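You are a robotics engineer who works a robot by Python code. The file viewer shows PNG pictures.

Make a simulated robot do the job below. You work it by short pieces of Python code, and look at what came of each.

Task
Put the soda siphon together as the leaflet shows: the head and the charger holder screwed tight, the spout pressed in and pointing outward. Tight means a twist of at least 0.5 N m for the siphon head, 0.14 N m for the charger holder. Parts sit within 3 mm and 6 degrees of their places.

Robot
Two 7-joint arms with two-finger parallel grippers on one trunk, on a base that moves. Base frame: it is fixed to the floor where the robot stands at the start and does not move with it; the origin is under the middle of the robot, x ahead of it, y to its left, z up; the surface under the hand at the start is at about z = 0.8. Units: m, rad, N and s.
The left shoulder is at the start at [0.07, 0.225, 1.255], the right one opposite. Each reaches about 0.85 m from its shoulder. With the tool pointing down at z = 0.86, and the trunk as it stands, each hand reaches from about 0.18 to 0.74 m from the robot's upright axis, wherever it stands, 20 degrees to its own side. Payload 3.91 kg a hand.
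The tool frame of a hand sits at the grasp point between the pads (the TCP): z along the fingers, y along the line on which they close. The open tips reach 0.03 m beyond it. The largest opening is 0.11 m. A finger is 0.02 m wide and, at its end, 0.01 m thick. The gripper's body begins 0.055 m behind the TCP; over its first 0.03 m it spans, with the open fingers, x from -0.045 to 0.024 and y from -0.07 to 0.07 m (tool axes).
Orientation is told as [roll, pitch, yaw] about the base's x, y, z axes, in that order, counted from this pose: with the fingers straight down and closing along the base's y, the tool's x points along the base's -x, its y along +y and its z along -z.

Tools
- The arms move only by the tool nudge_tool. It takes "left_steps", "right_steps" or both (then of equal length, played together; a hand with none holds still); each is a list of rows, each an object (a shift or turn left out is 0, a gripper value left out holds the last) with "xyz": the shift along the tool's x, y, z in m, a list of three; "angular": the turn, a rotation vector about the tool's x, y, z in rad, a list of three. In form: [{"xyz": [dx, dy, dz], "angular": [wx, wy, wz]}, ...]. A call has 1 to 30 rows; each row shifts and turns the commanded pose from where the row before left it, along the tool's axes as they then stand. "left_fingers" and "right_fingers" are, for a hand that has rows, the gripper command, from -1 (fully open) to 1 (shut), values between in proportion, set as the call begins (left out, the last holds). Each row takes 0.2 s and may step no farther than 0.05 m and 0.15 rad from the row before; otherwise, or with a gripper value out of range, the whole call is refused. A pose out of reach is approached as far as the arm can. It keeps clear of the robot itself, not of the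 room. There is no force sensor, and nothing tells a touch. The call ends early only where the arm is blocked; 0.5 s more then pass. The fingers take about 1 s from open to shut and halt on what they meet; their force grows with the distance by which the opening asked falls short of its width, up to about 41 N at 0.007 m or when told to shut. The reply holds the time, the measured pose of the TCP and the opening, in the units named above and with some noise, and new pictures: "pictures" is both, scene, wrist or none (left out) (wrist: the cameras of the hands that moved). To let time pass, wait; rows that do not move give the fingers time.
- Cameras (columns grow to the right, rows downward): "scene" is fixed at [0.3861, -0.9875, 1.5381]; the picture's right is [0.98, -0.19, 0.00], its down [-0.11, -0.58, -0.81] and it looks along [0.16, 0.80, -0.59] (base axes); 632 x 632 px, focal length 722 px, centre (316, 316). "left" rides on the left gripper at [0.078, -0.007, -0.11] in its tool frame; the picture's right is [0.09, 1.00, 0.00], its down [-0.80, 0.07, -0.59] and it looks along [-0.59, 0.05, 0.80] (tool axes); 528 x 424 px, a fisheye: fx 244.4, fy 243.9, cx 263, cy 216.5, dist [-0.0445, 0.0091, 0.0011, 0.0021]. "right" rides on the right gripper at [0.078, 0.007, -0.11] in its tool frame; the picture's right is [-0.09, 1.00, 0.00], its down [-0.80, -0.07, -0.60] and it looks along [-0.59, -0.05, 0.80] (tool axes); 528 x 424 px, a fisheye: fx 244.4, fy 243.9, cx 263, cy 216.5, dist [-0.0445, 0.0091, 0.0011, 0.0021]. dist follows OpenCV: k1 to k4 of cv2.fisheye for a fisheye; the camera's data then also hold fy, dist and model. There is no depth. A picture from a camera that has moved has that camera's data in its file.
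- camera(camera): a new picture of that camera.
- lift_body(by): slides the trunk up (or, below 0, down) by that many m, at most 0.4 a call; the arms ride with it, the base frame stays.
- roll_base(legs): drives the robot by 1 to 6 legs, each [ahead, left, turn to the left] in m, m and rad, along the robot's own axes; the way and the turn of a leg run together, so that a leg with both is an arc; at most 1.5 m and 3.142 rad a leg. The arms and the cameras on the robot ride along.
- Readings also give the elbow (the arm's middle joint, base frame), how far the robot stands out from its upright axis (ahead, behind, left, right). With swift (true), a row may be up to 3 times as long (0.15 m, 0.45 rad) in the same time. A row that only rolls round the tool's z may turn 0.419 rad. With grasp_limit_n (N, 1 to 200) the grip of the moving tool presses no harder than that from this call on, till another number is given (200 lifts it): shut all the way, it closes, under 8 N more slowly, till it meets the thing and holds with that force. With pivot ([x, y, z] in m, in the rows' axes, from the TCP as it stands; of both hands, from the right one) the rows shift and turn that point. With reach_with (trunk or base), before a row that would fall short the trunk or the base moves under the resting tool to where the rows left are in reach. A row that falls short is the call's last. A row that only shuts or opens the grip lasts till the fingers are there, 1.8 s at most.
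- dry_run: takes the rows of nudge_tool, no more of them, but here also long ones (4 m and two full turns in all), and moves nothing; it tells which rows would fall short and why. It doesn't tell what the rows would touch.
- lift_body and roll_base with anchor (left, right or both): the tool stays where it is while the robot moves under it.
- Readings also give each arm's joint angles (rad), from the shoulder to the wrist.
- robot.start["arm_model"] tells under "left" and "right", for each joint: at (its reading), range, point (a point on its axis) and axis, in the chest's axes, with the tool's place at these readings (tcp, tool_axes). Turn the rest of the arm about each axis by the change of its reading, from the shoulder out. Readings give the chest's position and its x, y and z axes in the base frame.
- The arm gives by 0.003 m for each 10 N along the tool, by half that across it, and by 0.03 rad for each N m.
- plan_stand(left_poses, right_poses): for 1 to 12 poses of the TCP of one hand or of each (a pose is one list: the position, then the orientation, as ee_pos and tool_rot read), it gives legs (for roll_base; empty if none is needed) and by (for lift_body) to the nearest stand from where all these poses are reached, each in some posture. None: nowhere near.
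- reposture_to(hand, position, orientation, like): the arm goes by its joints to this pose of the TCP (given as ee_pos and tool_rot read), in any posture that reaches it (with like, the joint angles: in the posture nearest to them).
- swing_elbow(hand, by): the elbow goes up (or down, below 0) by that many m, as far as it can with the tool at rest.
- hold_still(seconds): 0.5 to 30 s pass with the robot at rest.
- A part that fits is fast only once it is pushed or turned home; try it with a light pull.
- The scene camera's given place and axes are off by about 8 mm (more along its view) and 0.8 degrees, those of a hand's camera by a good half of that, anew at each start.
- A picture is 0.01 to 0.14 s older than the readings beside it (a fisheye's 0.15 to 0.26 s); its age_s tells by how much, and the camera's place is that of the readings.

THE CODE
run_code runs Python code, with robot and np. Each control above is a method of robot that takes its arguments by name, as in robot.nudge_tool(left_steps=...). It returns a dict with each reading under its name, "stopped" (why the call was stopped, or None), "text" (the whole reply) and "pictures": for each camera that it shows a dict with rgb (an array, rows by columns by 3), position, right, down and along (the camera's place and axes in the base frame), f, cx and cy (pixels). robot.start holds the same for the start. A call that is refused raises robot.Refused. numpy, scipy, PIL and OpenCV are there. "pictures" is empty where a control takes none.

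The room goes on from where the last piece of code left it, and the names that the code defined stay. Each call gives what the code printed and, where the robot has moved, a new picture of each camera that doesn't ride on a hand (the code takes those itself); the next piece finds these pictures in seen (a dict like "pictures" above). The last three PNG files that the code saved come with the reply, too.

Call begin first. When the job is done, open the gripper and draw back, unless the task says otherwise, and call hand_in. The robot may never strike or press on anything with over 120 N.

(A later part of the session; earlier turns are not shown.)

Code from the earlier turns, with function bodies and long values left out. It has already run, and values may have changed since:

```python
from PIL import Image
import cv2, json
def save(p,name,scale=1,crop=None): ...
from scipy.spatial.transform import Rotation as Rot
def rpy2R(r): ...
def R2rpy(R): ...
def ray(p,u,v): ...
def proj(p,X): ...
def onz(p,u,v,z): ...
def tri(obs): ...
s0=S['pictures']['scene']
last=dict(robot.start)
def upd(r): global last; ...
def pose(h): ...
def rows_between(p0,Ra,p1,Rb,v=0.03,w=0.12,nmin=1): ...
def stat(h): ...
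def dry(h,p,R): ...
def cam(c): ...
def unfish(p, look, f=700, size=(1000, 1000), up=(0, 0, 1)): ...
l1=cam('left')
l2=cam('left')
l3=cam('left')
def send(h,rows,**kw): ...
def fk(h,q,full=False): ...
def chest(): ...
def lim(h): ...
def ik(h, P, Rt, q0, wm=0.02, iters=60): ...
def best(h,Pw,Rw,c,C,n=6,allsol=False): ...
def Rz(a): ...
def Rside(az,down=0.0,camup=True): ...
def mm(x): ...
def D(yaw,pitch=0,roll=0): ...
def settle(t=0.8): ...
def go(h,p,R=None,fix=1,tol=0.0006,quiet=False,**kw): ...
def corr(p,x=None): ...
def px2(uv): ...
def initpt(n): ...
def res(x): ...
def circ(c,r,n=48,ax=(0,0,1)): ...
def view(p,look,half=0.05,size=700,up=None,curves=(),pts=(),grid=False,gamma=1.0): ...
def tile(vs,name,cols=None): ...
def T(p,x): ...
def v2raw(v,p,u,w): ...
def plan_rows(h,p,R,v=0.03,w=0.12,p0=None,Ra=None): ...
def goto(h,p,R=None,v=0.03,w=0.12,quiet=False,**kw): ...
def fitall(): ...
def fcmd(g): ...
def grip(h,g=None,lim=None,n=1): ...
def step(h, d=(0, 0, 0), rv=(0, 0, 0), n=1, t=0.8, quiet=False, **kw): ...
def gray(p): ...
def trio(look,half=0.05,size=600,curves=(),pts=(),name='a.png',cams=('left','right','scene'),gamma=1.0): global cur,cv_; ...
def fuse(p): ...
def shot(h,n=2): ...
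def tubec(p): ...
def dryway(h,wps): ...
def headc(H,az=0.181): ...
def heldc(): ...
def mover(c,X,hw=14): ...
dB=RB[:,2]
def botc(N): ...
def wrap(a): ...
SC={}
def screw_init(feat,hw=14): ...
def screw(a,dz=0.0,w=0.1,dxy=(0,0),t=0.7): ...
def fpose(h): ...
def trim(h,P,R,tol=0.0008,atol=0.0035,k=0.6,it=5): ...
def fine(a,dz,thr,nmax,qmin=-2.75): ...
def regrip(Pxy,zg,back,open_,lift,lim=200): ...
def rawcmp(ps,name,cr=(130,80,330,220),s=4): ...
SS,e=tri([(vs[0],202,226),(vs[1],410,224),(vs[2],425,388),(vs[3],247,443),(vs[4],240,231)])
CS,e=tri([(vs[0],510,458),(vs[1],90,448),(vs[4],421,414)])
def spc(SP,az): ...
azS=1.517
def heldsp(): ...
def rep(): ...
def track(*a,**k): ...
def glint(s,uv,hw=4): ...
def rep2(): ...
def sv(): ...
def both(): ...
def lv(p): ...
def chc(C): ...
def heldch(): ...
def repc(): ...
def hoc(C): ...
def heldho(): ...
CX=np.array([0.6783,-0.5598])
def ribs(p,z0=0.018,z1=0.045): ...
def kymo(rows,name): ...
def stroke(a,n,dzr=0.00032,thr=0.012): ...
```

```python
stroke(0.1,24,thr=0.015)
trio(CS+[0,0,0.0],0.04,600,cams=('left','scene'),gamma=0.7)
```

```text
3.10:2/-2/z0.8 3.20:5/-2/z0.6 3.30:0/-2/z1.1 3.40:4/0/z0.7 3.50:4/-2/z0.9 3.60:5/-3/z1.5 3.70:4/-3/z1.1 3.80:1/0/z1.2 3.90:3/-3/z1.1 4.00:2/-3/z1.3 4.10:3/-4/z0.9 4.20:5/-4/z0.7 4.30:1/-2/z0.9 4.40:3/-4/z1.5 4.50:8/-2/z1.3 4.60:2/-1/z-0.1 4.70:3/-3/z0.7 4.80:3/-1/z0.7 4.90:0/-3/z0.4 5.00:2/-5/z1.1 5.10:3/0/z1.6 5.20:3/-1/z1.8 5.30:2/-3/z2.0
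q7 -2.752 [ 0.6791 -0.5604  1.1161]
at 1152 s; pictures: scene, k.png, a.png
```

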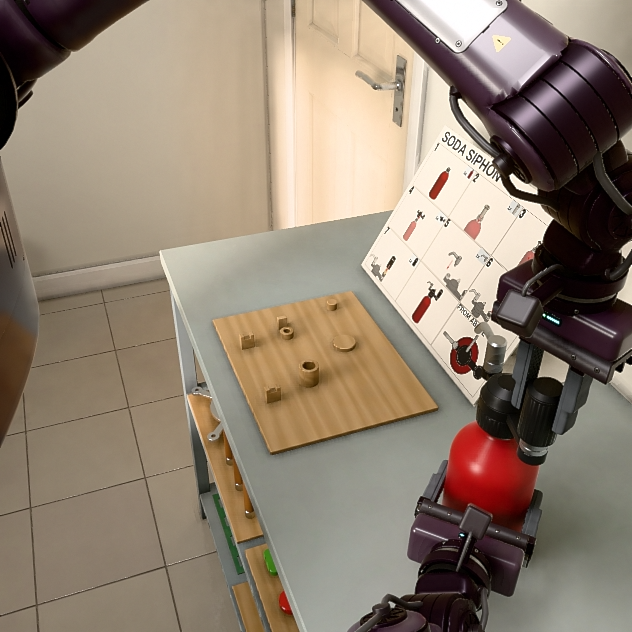

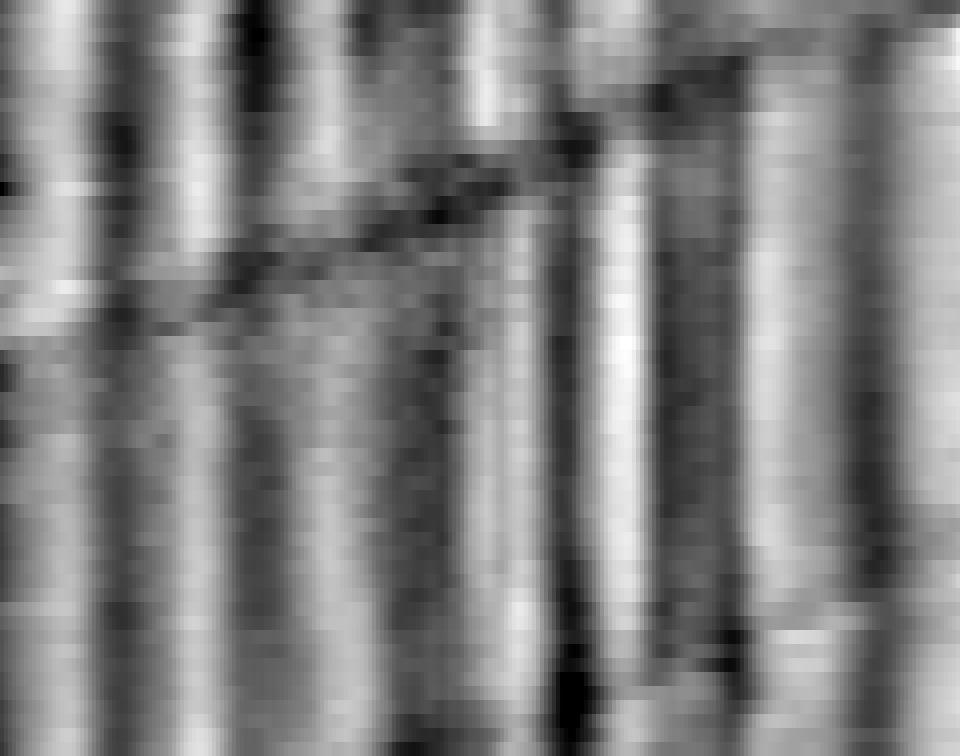

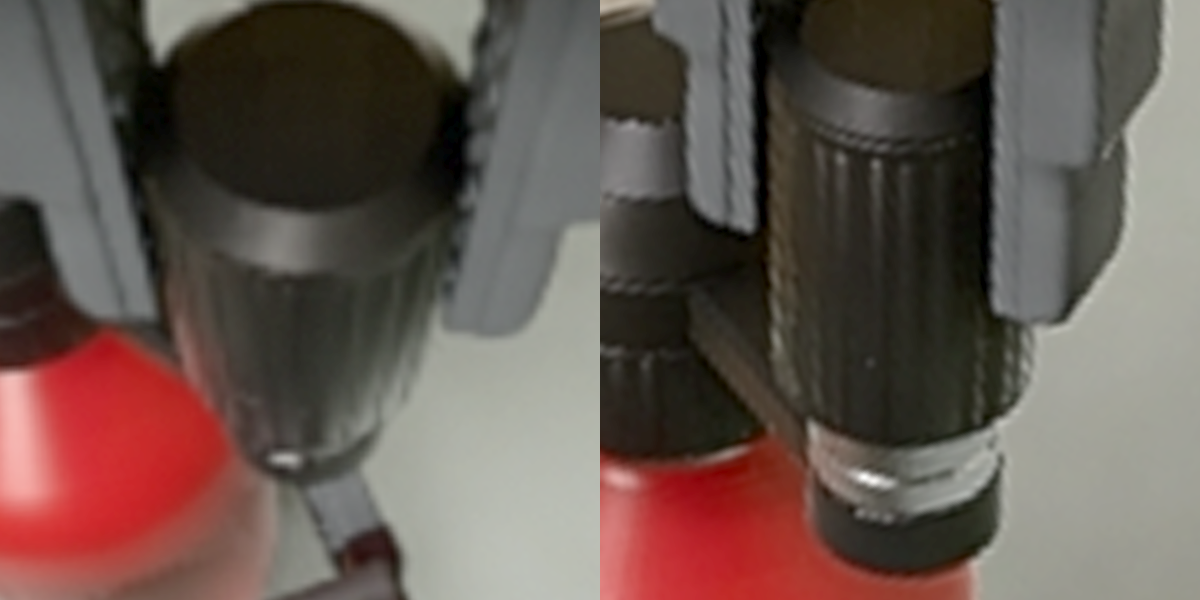

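```python
y=regrip(CX,1.117,5.3,0.046,0)
grip('left',None,lim=25)
screw_init([0.0165,0,0.035],10);SC['K']=[ribs(SC['p0'])]
stroke(0.1,28,thr=0.014)
trio(CS+[0,0,0.0],0.04,600,cams=('left','scene'),gamma=0.7)
```

```text
gap 0.0459
trim 5 err mm [1.3 0.  0.4] rot [-0.0022  0.002  -0.004 ]
gap 0.033
init [ 0.6797 -0.559   1.1167] [ 0.0004 -0.0042 -0.4627] [257.6478 151.9799]
0.10:8/0/z-0.5 0.20:5/2/z-0.5 0.30:3/0/z-0.7 0.40:5/-2/z-0.7 0.50:9/1/z-0.2 0.60:4/-1/z-0.4 0.70:2/-1/z0.5 0.80:6/3/z-0.3 0.90:9/0/z-0.4 1.00:4/0/z-0.3 1.10:6/0/z-0.3 1.20:3/0/z0.0 1.30:1/-2/z-0.0 1.40:1/-1/z0.5 1.50:10/0/z0.6 1.60:4/2/z0.9 1.70:3/0/z0.4 1.80:5/3/z0.2 1.90:4/2/z0.5 2.00:4/2/z0.3 2.10:4/1/z-0.1 2.20:6/2/z1.0 2.30:2/0/z1.2 2.40:4/1/z1.2 2.50:4/0/z0.3 2.60:5/0/z0.7 2.70:5/3/z1.1 2.80:5/-1/z0.4
q7 -0.333 [ 0.6796 -0.5606  1.1163]
at 1197 s; pictures: scene, k.png, a.png
```

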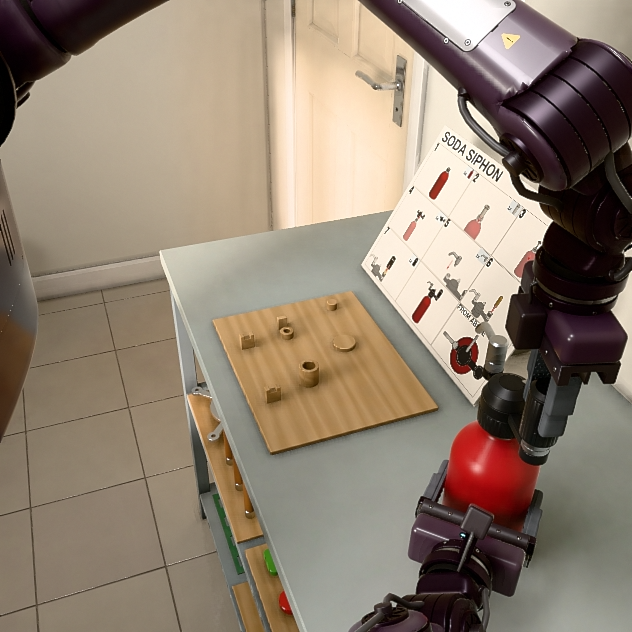

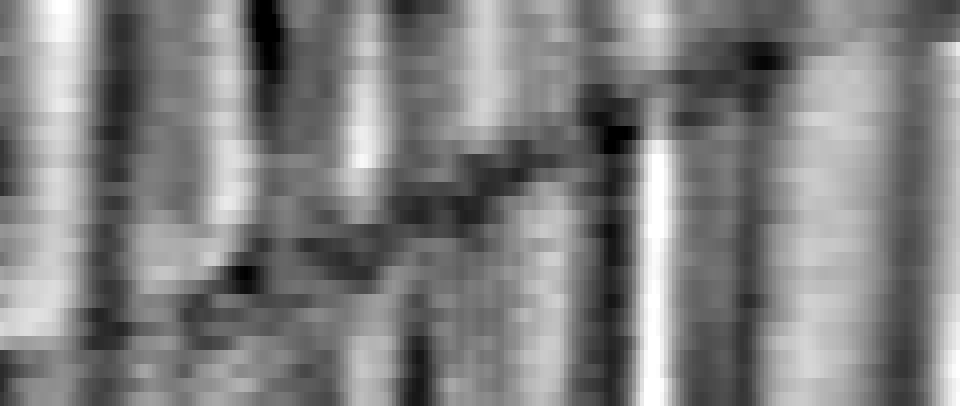

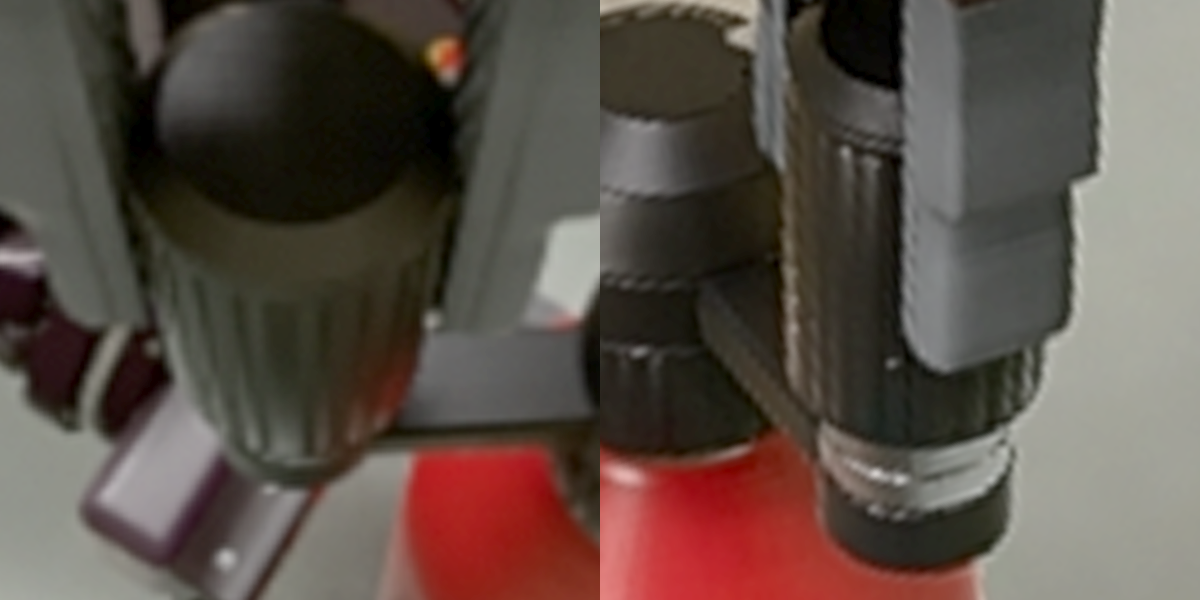

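```python
stat('left'); stat('right')
print({k:(v if k not in('K','p0','tm','tmpl') else '..') for k,v in SC.items() if not hasattr(v,'shape') or np.size(v)<10})
```

```text
left pos [ 0.6794 -0.5611  1.1152] rot [-0.003  0.001  3.026] gap 0.0327 q [ 2.032  0.068 -2.281  1.333 -1.011  0.592 -0.333] t 1196.7
right pos [ 0.6756 -0.4995  0.907 ] rot [-0.052  1.475 -2.24 ] gap 0.0928 q [ 0.513  0.209 -1.176  0.967  0.014  0.461 -2.58 ] t 1196.7
{'yaw': np.float64(-0.4626615380562771), 'tot': 2.800000000000001, 'dz': 0.0008960000000000004, 'z0': np.float64(1.116663619335308), 'p0': '..', 'uv': array([257.6478, 151.9799]), 'hw': 10, 'q70': 2.307, 'r0': (array([ 0.6736, -0.4999,  0.9049]), array([[ 0.0555,  0.8161,  0.5753],
       [ 0.0791, -0.5779,  0.8122],
       [ 0.9953,  0.0005, -0.0966]])), 'p': {'position': array([ 0.6229, -0.6164,  1.2287]), 'right': array([-0.7231,  0.6907, -0.002 ]), 'down': array([0.5526, 0.5803, 0.5983]), 'along': array([ 0.4144,  0.4315, -0.8013]), 'f': 244.4, 'cx': 263.0, 'cy': 216.5, 'fy': 243.9, 'dist': array([-0.0445,  0.0091,  0.0011,  0.0021]), 'model': 'fisheye', 'age_s': 0.217, 'rgb': array([[[0, 0, 0],
        [0, 0, 0],
        [0, 0, 0],
        ...,
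        [0, 0, 0],
        [0, 1, 0],
        [0, 0, 0]],

       [[0, 0, 0],
        [0, 0, 0],
        [0, 0, 0],
        ...,
        [0, 0, 0],
        [0, 0, 0],
        [1, 1, 1]],

       [[0, 0, 0],
        [0, 0, 0],
        [0, 0, 0],
        ...,
        [0, 0, 1],
        [0, 0, 0],
        [0, 0, 0]],

       ...,

       [[0, 0, 0],
        [0, 0, 0],
        [0, 0, 0],
        ...,
        [0, 0, 0],
        [0, 0, 0],
        [0, 0, 0]],

       [[1, 0, 0],
        [0, 0, 0],
        [0, 0, 0],
        ...,
        [0, 0, 0],
        [0, 0, 0],
        [0, 0, 0]],

       [[1, 0, 0],
        [0, 0, 0],
        [0, 0, 0],
        ...,
        [0, 0, 0],
        [0, 0, 0],
        [0, 0, 0]]], shape=(424, 528, 3), dtype=uint8), 'hand': 'left', 'tcp': array([ 0.6775, -0.5596,  1.1193]), 'Rt': array([[-0.7516, -0.6596,  0.0039],
       [-0.6596,  0.7516,  0.0017],
       [-0.0041, -0.0013, -1.    ]]), 'fused': True}, 'K': '..'}
at 1197 s; pictures: none, as the robot has not moved
```

```python
step('left',[-0.0008,0.0003,0],quiet=True)
stroke(0.1,24,thr=0.015)
```

```text
2.90:3/3/z1.0 3.00:4/1/z0.9 3.10:3/1/z0.7 3.20:7/0/z1.7 3.30:8/1/z1.3 3.40:4/2/z1.3 3.50:6/2/z1.7 3.60:4/-3/z1.7 3.70:6/3/z1.7 3.80:2/-2/z1.8 3.90:3/-2/z1.7 4.00:6/-1/z0.5 4.10:6/0/z0.4 4.20:5/-1/z-0.1 4.30:6/-1/z0.9 4.40:4/-3/z1.2 4.50:5/-4/z1.1 4.60:2/-2/z1.0 4.70:4/-1/z0.6 4.80:3/-3/z1.7 4.90:7/-3/z1.7 5.00:3/-2/z1.7 5.10:6/-5/z2.0 5.20:6/-2/z1.6
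q7 -2.69 [ 0.6783 -0.5596  1.1151]
at 1224 s; pictures: scene, k.png
```

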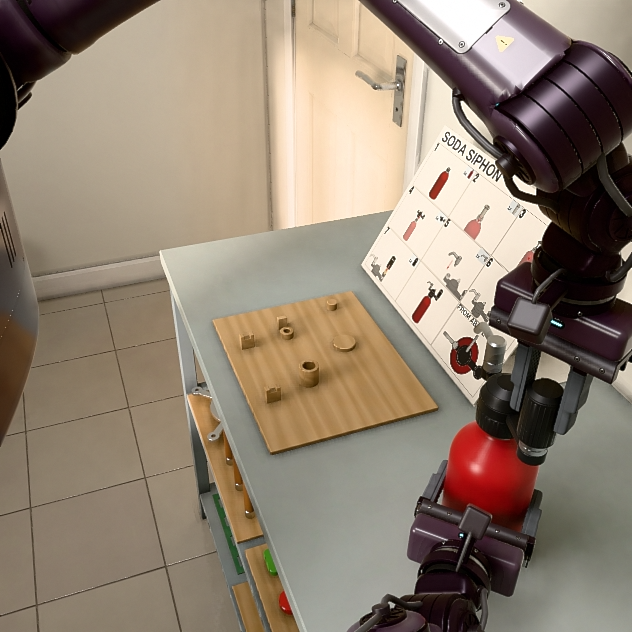

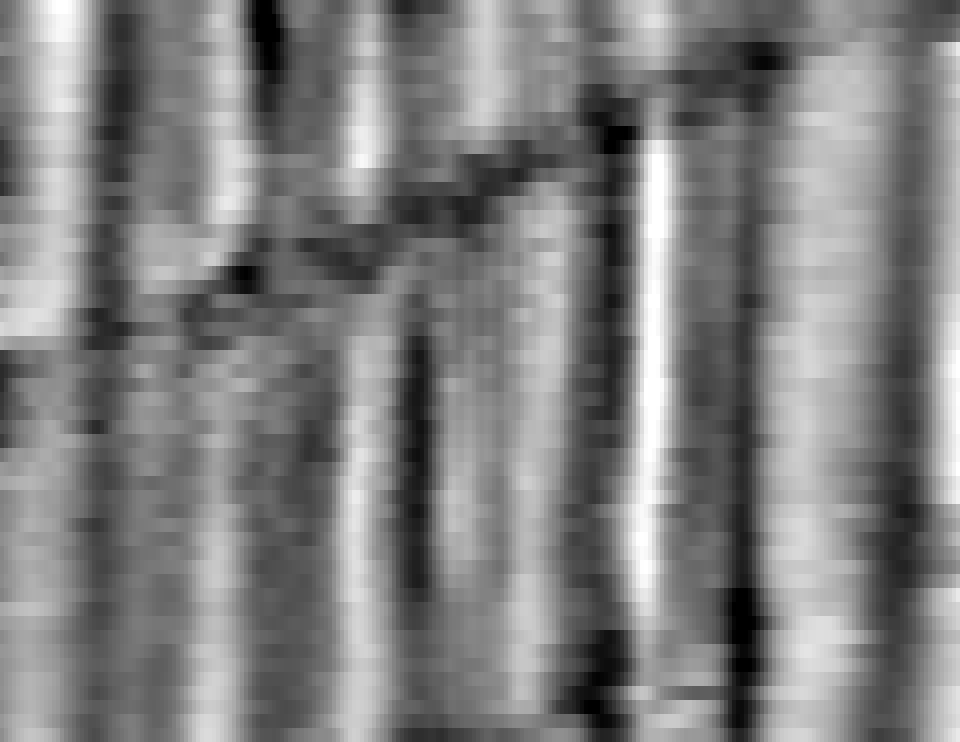

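```python
print(fpose('left')[0])
regrip(CX,1.1152,5.3,0.046,0)
stat('left')
trio([CX[0],CX[1],1.08],0.06,500,[])
```

```text
[ 0.6783 -0.5596  1.1151]
gap 0.046
trim 5 err mm [ 1.3  0.  -0.4] rot [0.0017 0.0007 0.001 ]
left pos [ 0.6787 -0.5605  1.1151] rot [ 0.001  0.    -0.356] gap 0.046 q [ 1.888  0.141 -2.042  1.257 -1.258  0.426  2.409] t 1236.5
at 1236 s; pictures: scene, a.png
```

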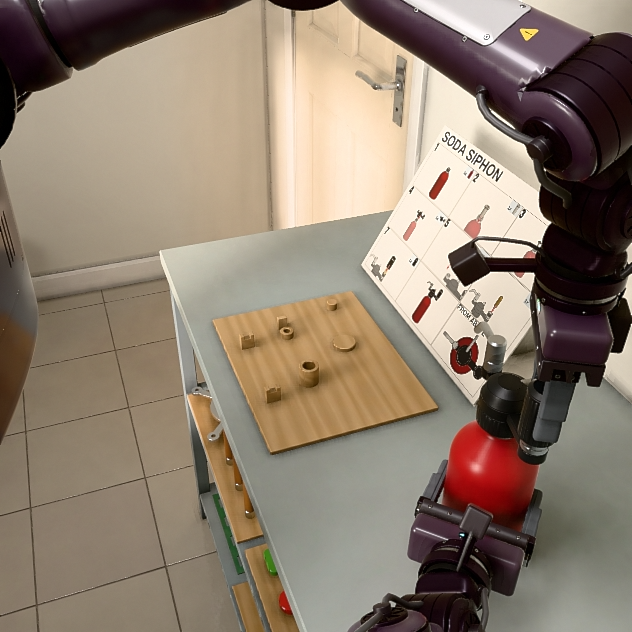

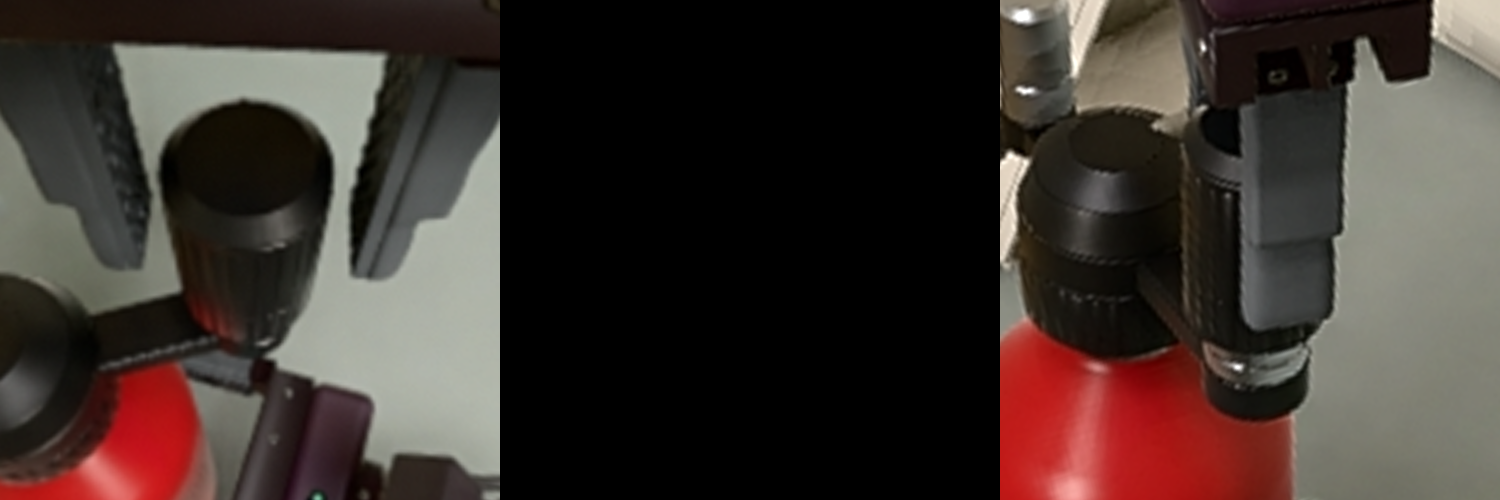

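```python
grip('left',None,lim=25); screw_init([0.0165,0,0.035],10); SC['K']=[ribs(SC['p0'])]
stroke(0.1,52,thr=0.015)
trio([CX[0],CX[1],1.08],0.06,500,[])
```

```text
gap 0.0335
init [ 0.6793 -0.5595  1.1151] [ 0.0012  0.0038 -0.3558] [257.6478 151.9799]
0.10:-3/-3/z-0.4 0.20:-2/-3/z-0.9 0.30:0/-3/z0.1 0.40:4/-3/z0.0 0.50:-3/-3/z0.2 0.60:-1/-1/z-0.3 0.70:3/-1/z0.0 0.80:-3/-3/z-0.6 0.90:-1/-5/z0.1 1.00:0/-3/z-0.2 1.10:2/-2/z-0.2 1.20:3/-2/z-0.2 1.30:-4/0/z0.0 1.40:3/-3/z-0.2 1.50:3/2/z0.3 1.60:-2/-1/z0.7 1.70:-2/0/z-0.1 1.80:-3/2/z0.2 1.90:0/0/z0.2 2.00:1/0/z-0.1 2.10:-2/1/z0.2 2.20:-1/-2/z-0.1 2.30:4/1/z0.2 2.40:-3/3/z0.3 2.50:-1/1/z0.1 2.60:0/-1/z0.8 2.70:2/1/z0.5 2.80:4/2/z0.3 2.90:-5/-3/z1.0 3.00:2/3/z1.1 3.10:-3/-2/z0.1 3.20:-4/-2/z0.4 3.30:-3/-1/z0.5 3.40:2/-4/z0.5 3.50:0/-5/z0.9 3.60:4/-11/z1.0 3.70:2/-9/z1.0 3.80:7/-7/z-0.5 3.90:11/-10/z1.6 4.00:15/-15/z0.7
q7 -1.44 [ 0.6782 -0.5598  1.1144]
at 1281 s; pictures: scene, k.png, a.png
```

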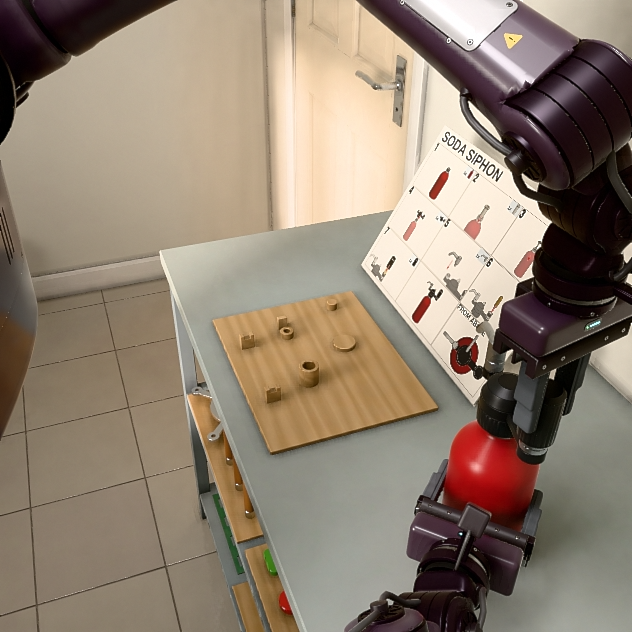

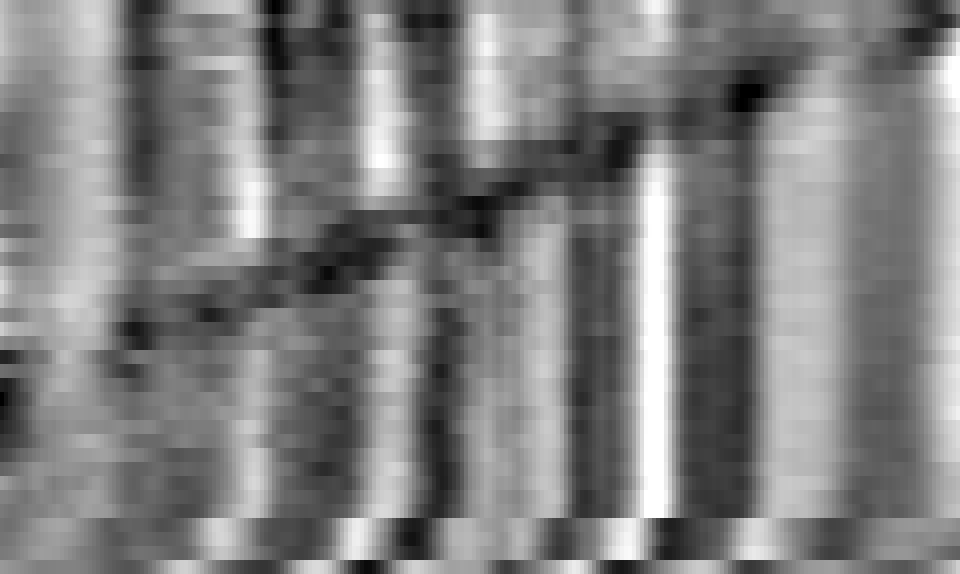

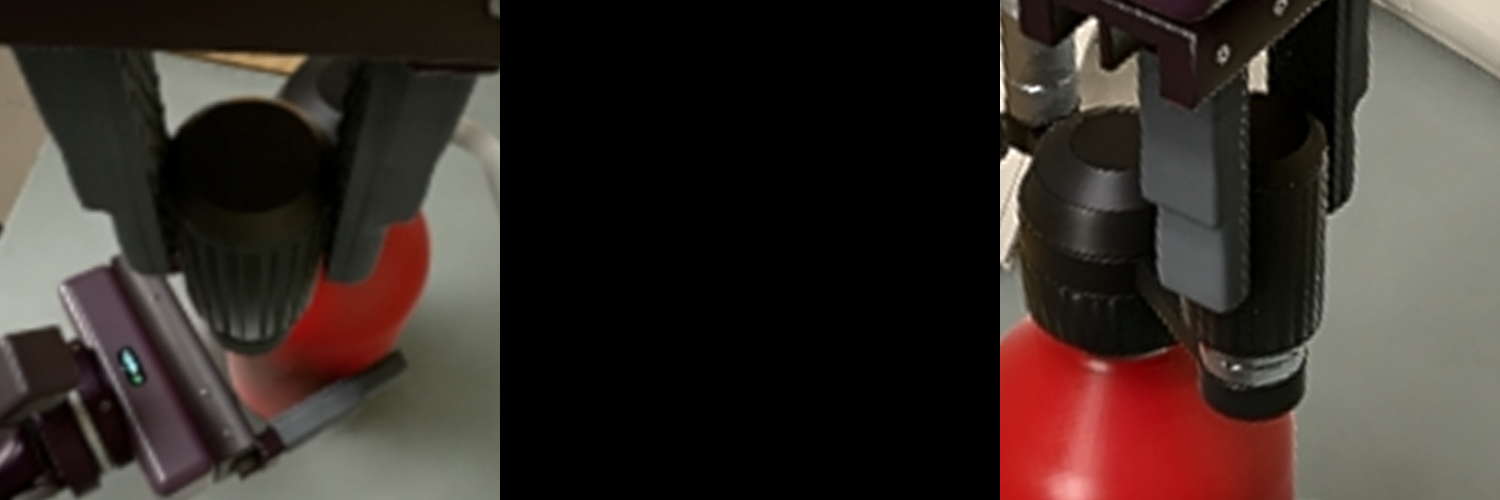

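```python
def avg(n=6):
    L=[];Rr=[]
    for i in range(n):
        settle(0.5)
        L.append(wrap(R2rpy(fpose('left')[1])[2]-(SC['yaw']-SC['tot'])))
        Rr.append(Rot.from_matrix(fpose('right')[1]@SC['r0'][1].T).as_rotvec()[2])
    print('tot %.3f lag %.4f (sd %.4f) right %.4f (sd %.4f)'%(SC['tot'],np.mean(L),np.std(L),np.mean(Rr),np.std(Rr)))
avg()
p=shot('left');SC['K'].append(ribs(p));kymo(SC['K'][-14:],'k.png')
```

```text
tot 4.000 lag 0.0131 (sd 0.0003) right -0.0129 (sd 0.0005)
at 1284 s; pictures: scene, k.png
```

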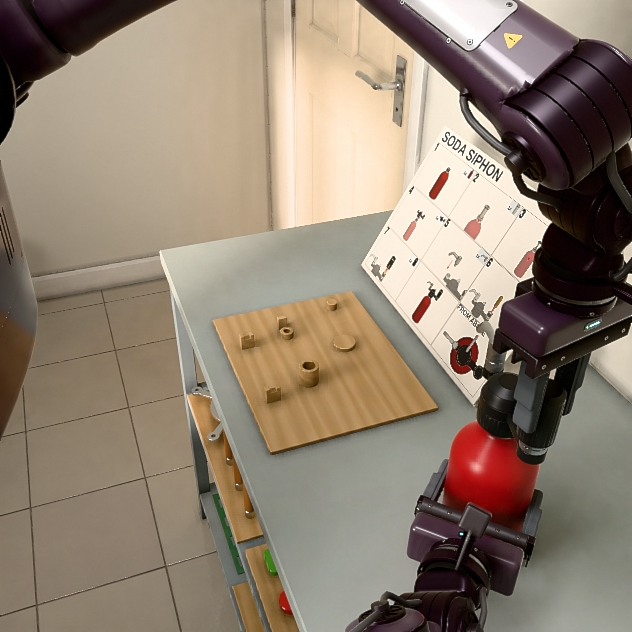

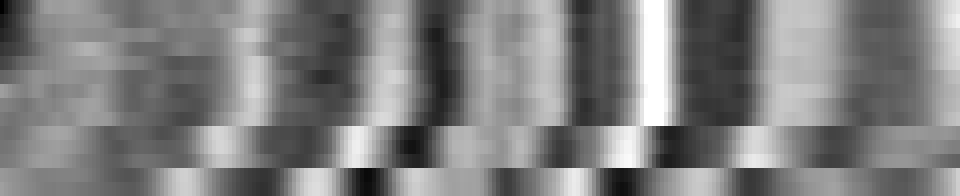

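```python
for i in range(3):
    send('left',[{'angular':[0,0,-0.005]}]);SC['tot']-=0.005
    avg(3)
p=shot('left');SC['K'].append(ribs(p));kymo(SC['K'][-14:],'k.png')
```

```text
tot 3.995 lag 0.0083 (sd 0.0000) right -0.0117 (sd 0.0000)
tot 3.990 lag 0.0033 (sd 0.0000) right -0.0117 (sd 0.0000)
tot 3.985 lag 0.0041 (sd 0.0000) right -0.0060 (sd 0.0000)
at 1290 s; pictures: scene, k.png
```

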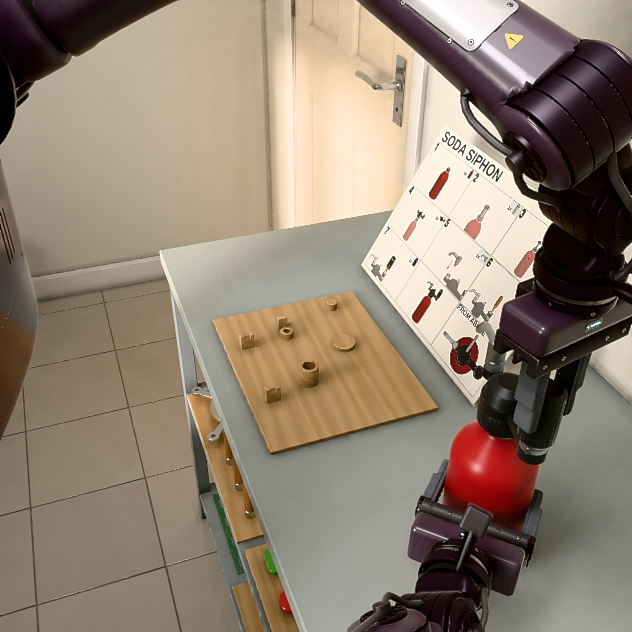

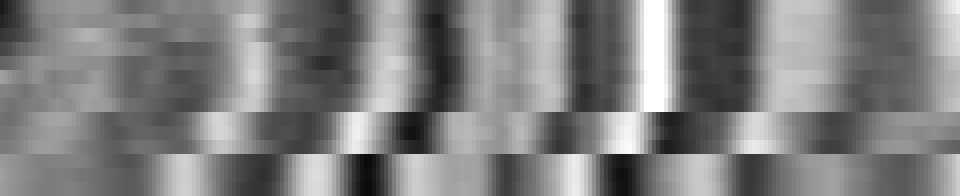

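```python
grip('left',0.052)
step('left',[0,0,0.075],n=8,quiet=True)
stat('left')
n=8;send('left',[{'angular':[0,0,-0.25]}]*n);settle()
stat('left')
trio([CX[0],CX[1],1.08],0.06,500,[])
```

```text
gap 0.0522
left pos [ 0.6771 -0.5594  1.19  ] rot [0.001 0.    1.947] gap 0.0522 q [ 2.149  0.087 -2.217  1.321 -1.141  0.695 -1.485] t 1294.6
left pos [ 0.6773 -0.5592  1.1901] rot [ 0.001 -0.002 -2.347] gap 0.0522 q [ 2.079  0.115 -2.101  1.271 -1.276  0.614  0.424] t 1297.5
at 1298 s; pictures: scene, a.png
```

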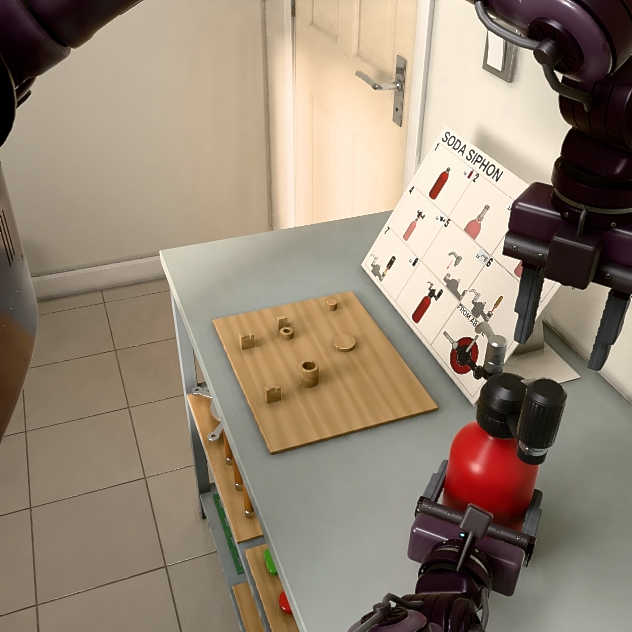

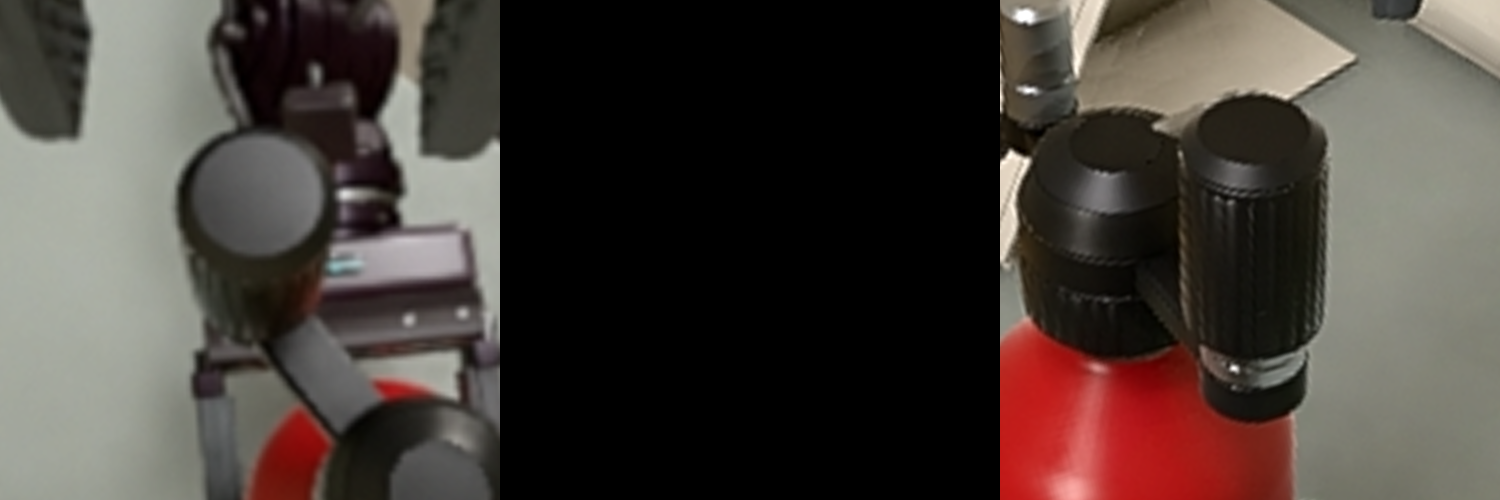

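```python
tile([Image.fromarray(x['rgb']) for x in (l1,l2,l3)],'a.png')
```

```text
at 1298 s; pictures: a.png
```

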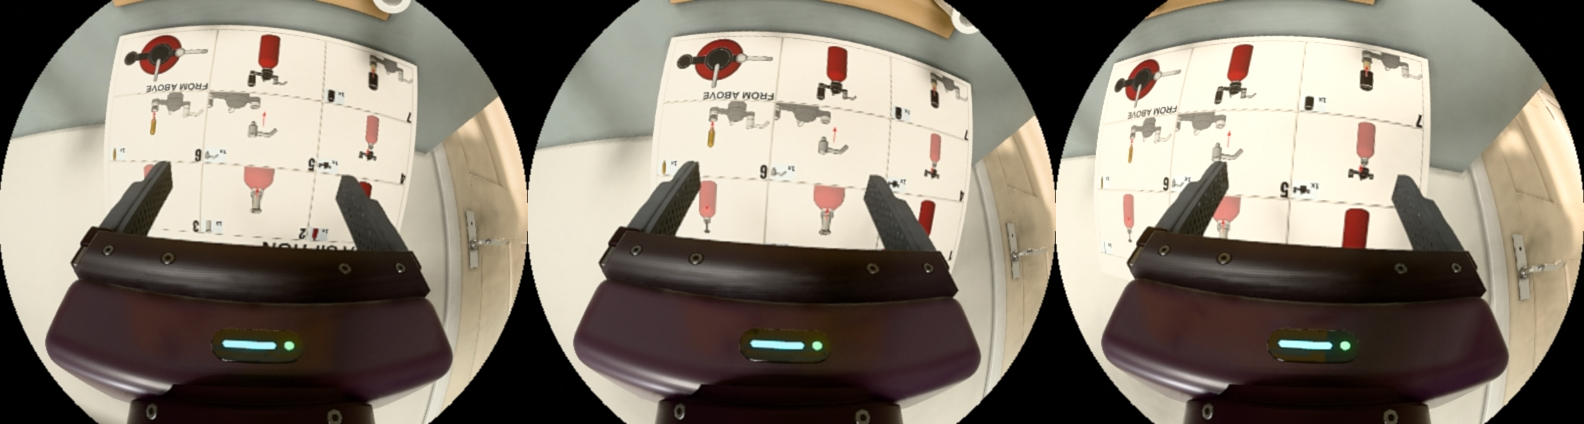

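View /workdir/runs/start0/u2.png

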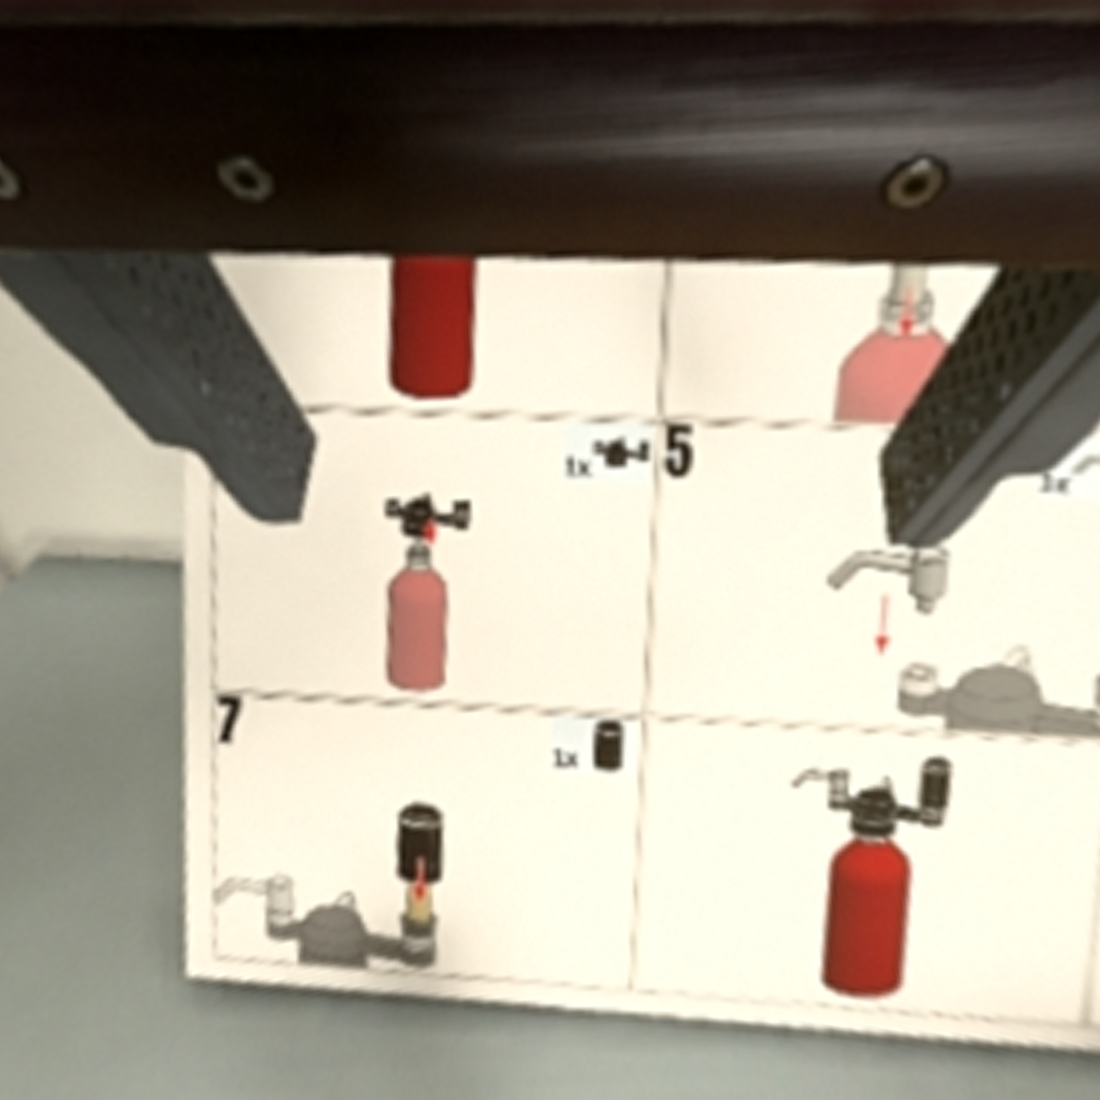

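```python
sPre=shot('scene')
grip('right',0.11);settle(0.8)
stat('right')
pr,Rr=fpose('right')
print(dB)
d=-np.array([dB[0],dB[1],0]);d/=np.linalg.norm(d)
print(dryway('right',[(pr+d*0.07,Rr),(pr+d*0.14+[0,0,0.01],Rr)]))
pR=shot('right');Image.fromarray(pR['rgb']).save('r.png')
```

```text
gap 0.1102
right pos [ 0.6749 -0.4993  0.9044] rot [-0.007  1.475 -2.195] gap 0.1102 q [ 0.513  0.209 -1.176  0.965  0.016  0.459 -2.583] t 1299.7
[ 0.5788  0.8094 -0.0998]
2 every row is in reach
None
at 1300 s; pictures: scene, r.png
```

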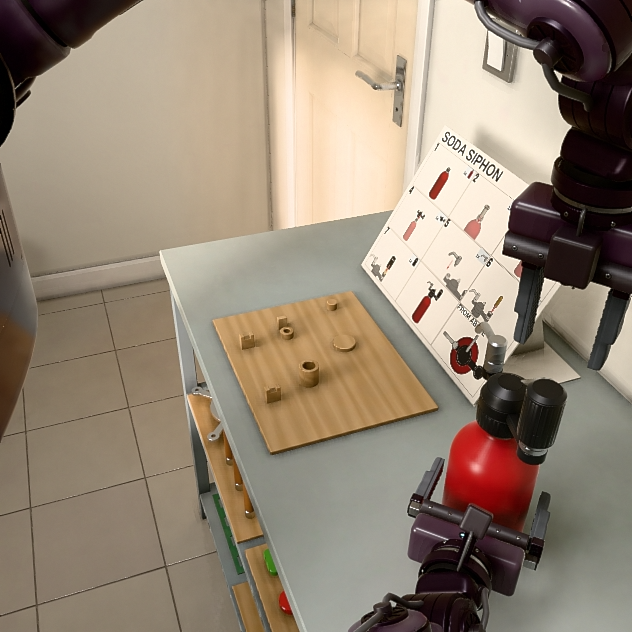

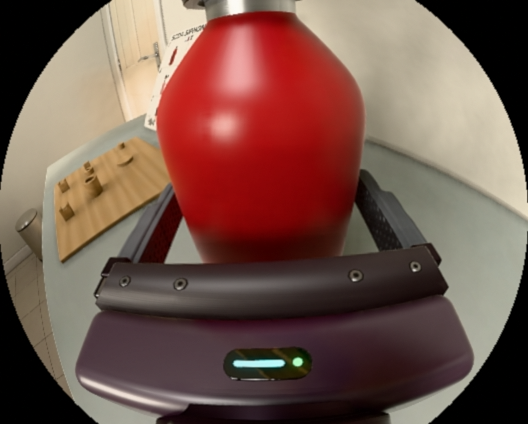

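```python
step('right',d*0.07,n=7,quiet=True,t=0)
step('right',d*0.07+[0,0,0.01],n=5,quiet=True)
stat('right')
pR=shot('right');Image.fromarray(pR['rgb']).save('r.png')
trio([0.682,-0.495,1.05],0.13,600,[],cams=('left','right','scene'))
```

```text
right pos [ 0.5935 -0.6145  0.9174] rot [-0.025  1.471 -2.214] gap 0.1102 q [ 0.328  0.639 -1.148  1.412  0.07   0.471 -2.546] t 1304.2
at 1304 s; pictures: scene, r.png, a.png
```

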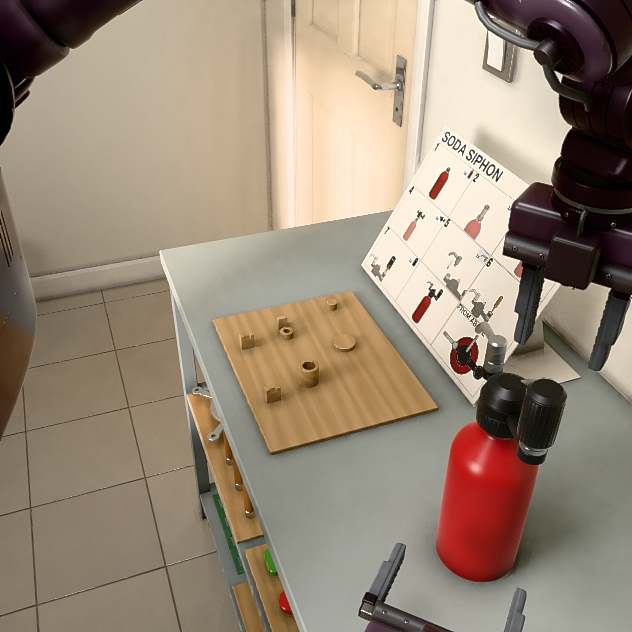

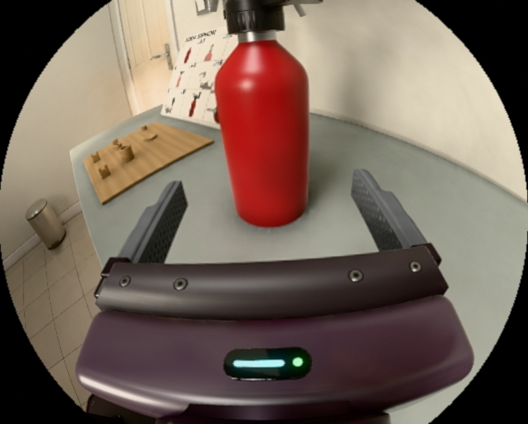

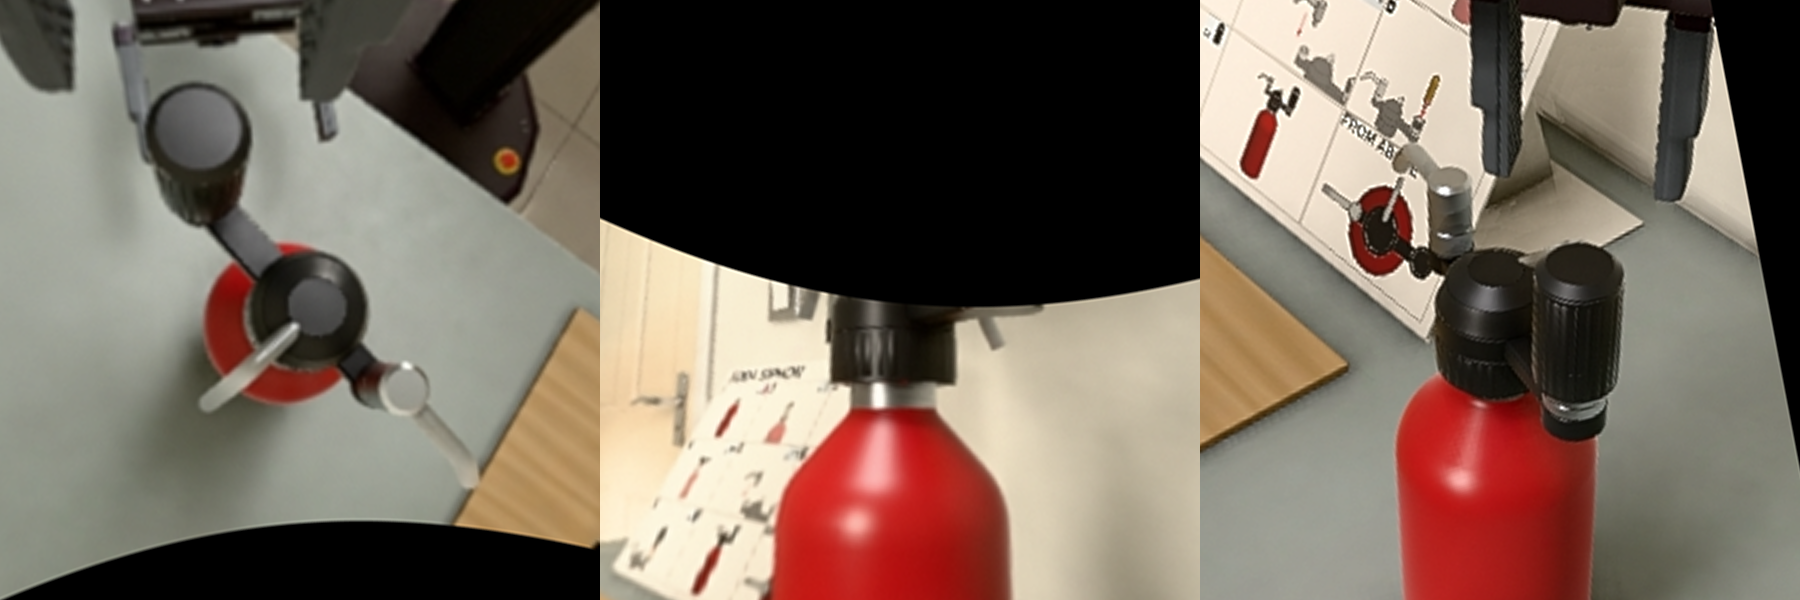

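```python
u=np.array([np.cos(azS),np.sin(azS),0])
pL=shot('left')
line=np.array([SS+[0,0,0.019]+u*t for t in np.linspace(-0.0,0.06,5)])
line2=np.array([np.r_[CS[:2],1.045],np.r_[SS[:2],1.045]])
vL=view(pL,SS+[0,0,0.0],half=0.08,size=600,curves=[line,line2])
pr,Rr=fpose('right')
pl,Rl=fpose('left')
dryway('left',[(pl+[0,0,0.04],Rl),(np.array([0.55,-0.33,1.23]),Rl)])
dryway('right',[(pr+[0,0,0.12],Rr)])
tile([vL],'a.png')
```

```text
4 every row is in reach
2 every row is in reach
at 1304 s; pictures: scene, a.png
```

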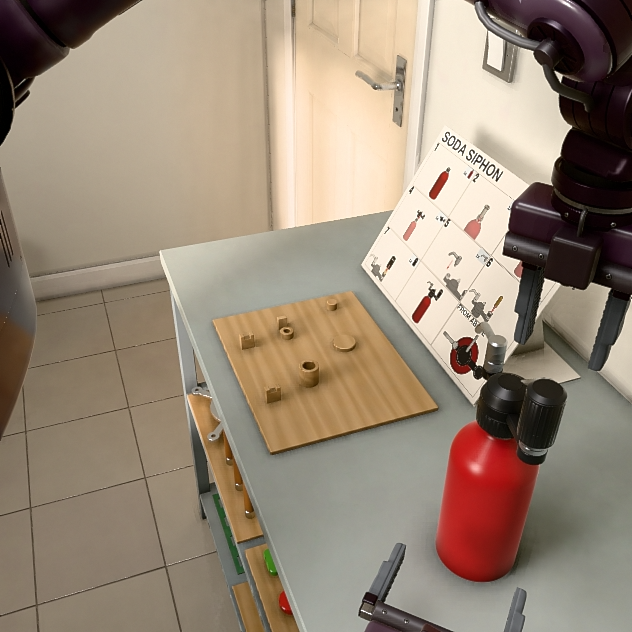

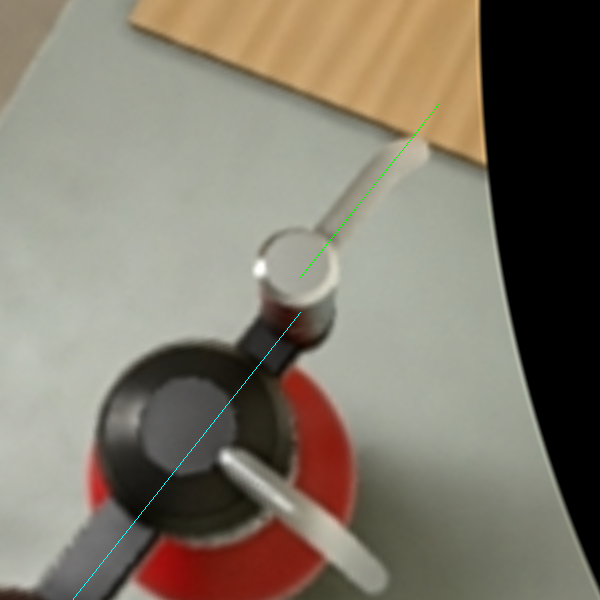

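```python
step('left',[0,0,0.04],n=3,quiet=True,t=0)
step('left',np.array([0.55,-0.33,1.23])-fpose('left')[0],n=12,quiet=True)
grip('left',0.11)
step('right',[0,0,0.12],n=8,quiet=True)
stat('left');stat('right')
pR=shot('right');sF=shot('scene')
tile([view(pR,[0.682,-0.495,1.06],half=0.11,size=750,gamma=0.75),view(sF,[0.682,-0.495,1.06],half=0.09,size=750,gamma=0.8)],'a.png')
tile([Image.fromarray(s0['rgb']),Image.fromarray(sF['rgb'])],'b.png')
```

```text
gap 0.1102
left pos [ 0.5472 -0.3308  1.2309] rot [ 0.008 -0.002 -2.345] gap 0.1102 q [ 2.576  0.918 -2.325  2.094 -1.386  0.525  0.314] t 1314.3
right pos [ 0.5932 -0.6148  1.0372] rot [-0.02   1.473 -2.205] gap 0.1102 q [ 0.37   0.843 -1.07   1.817  0.009  0.23  -2.424] t 1314.3
at 1314 s; pictures: scene, a.png, b.png
```

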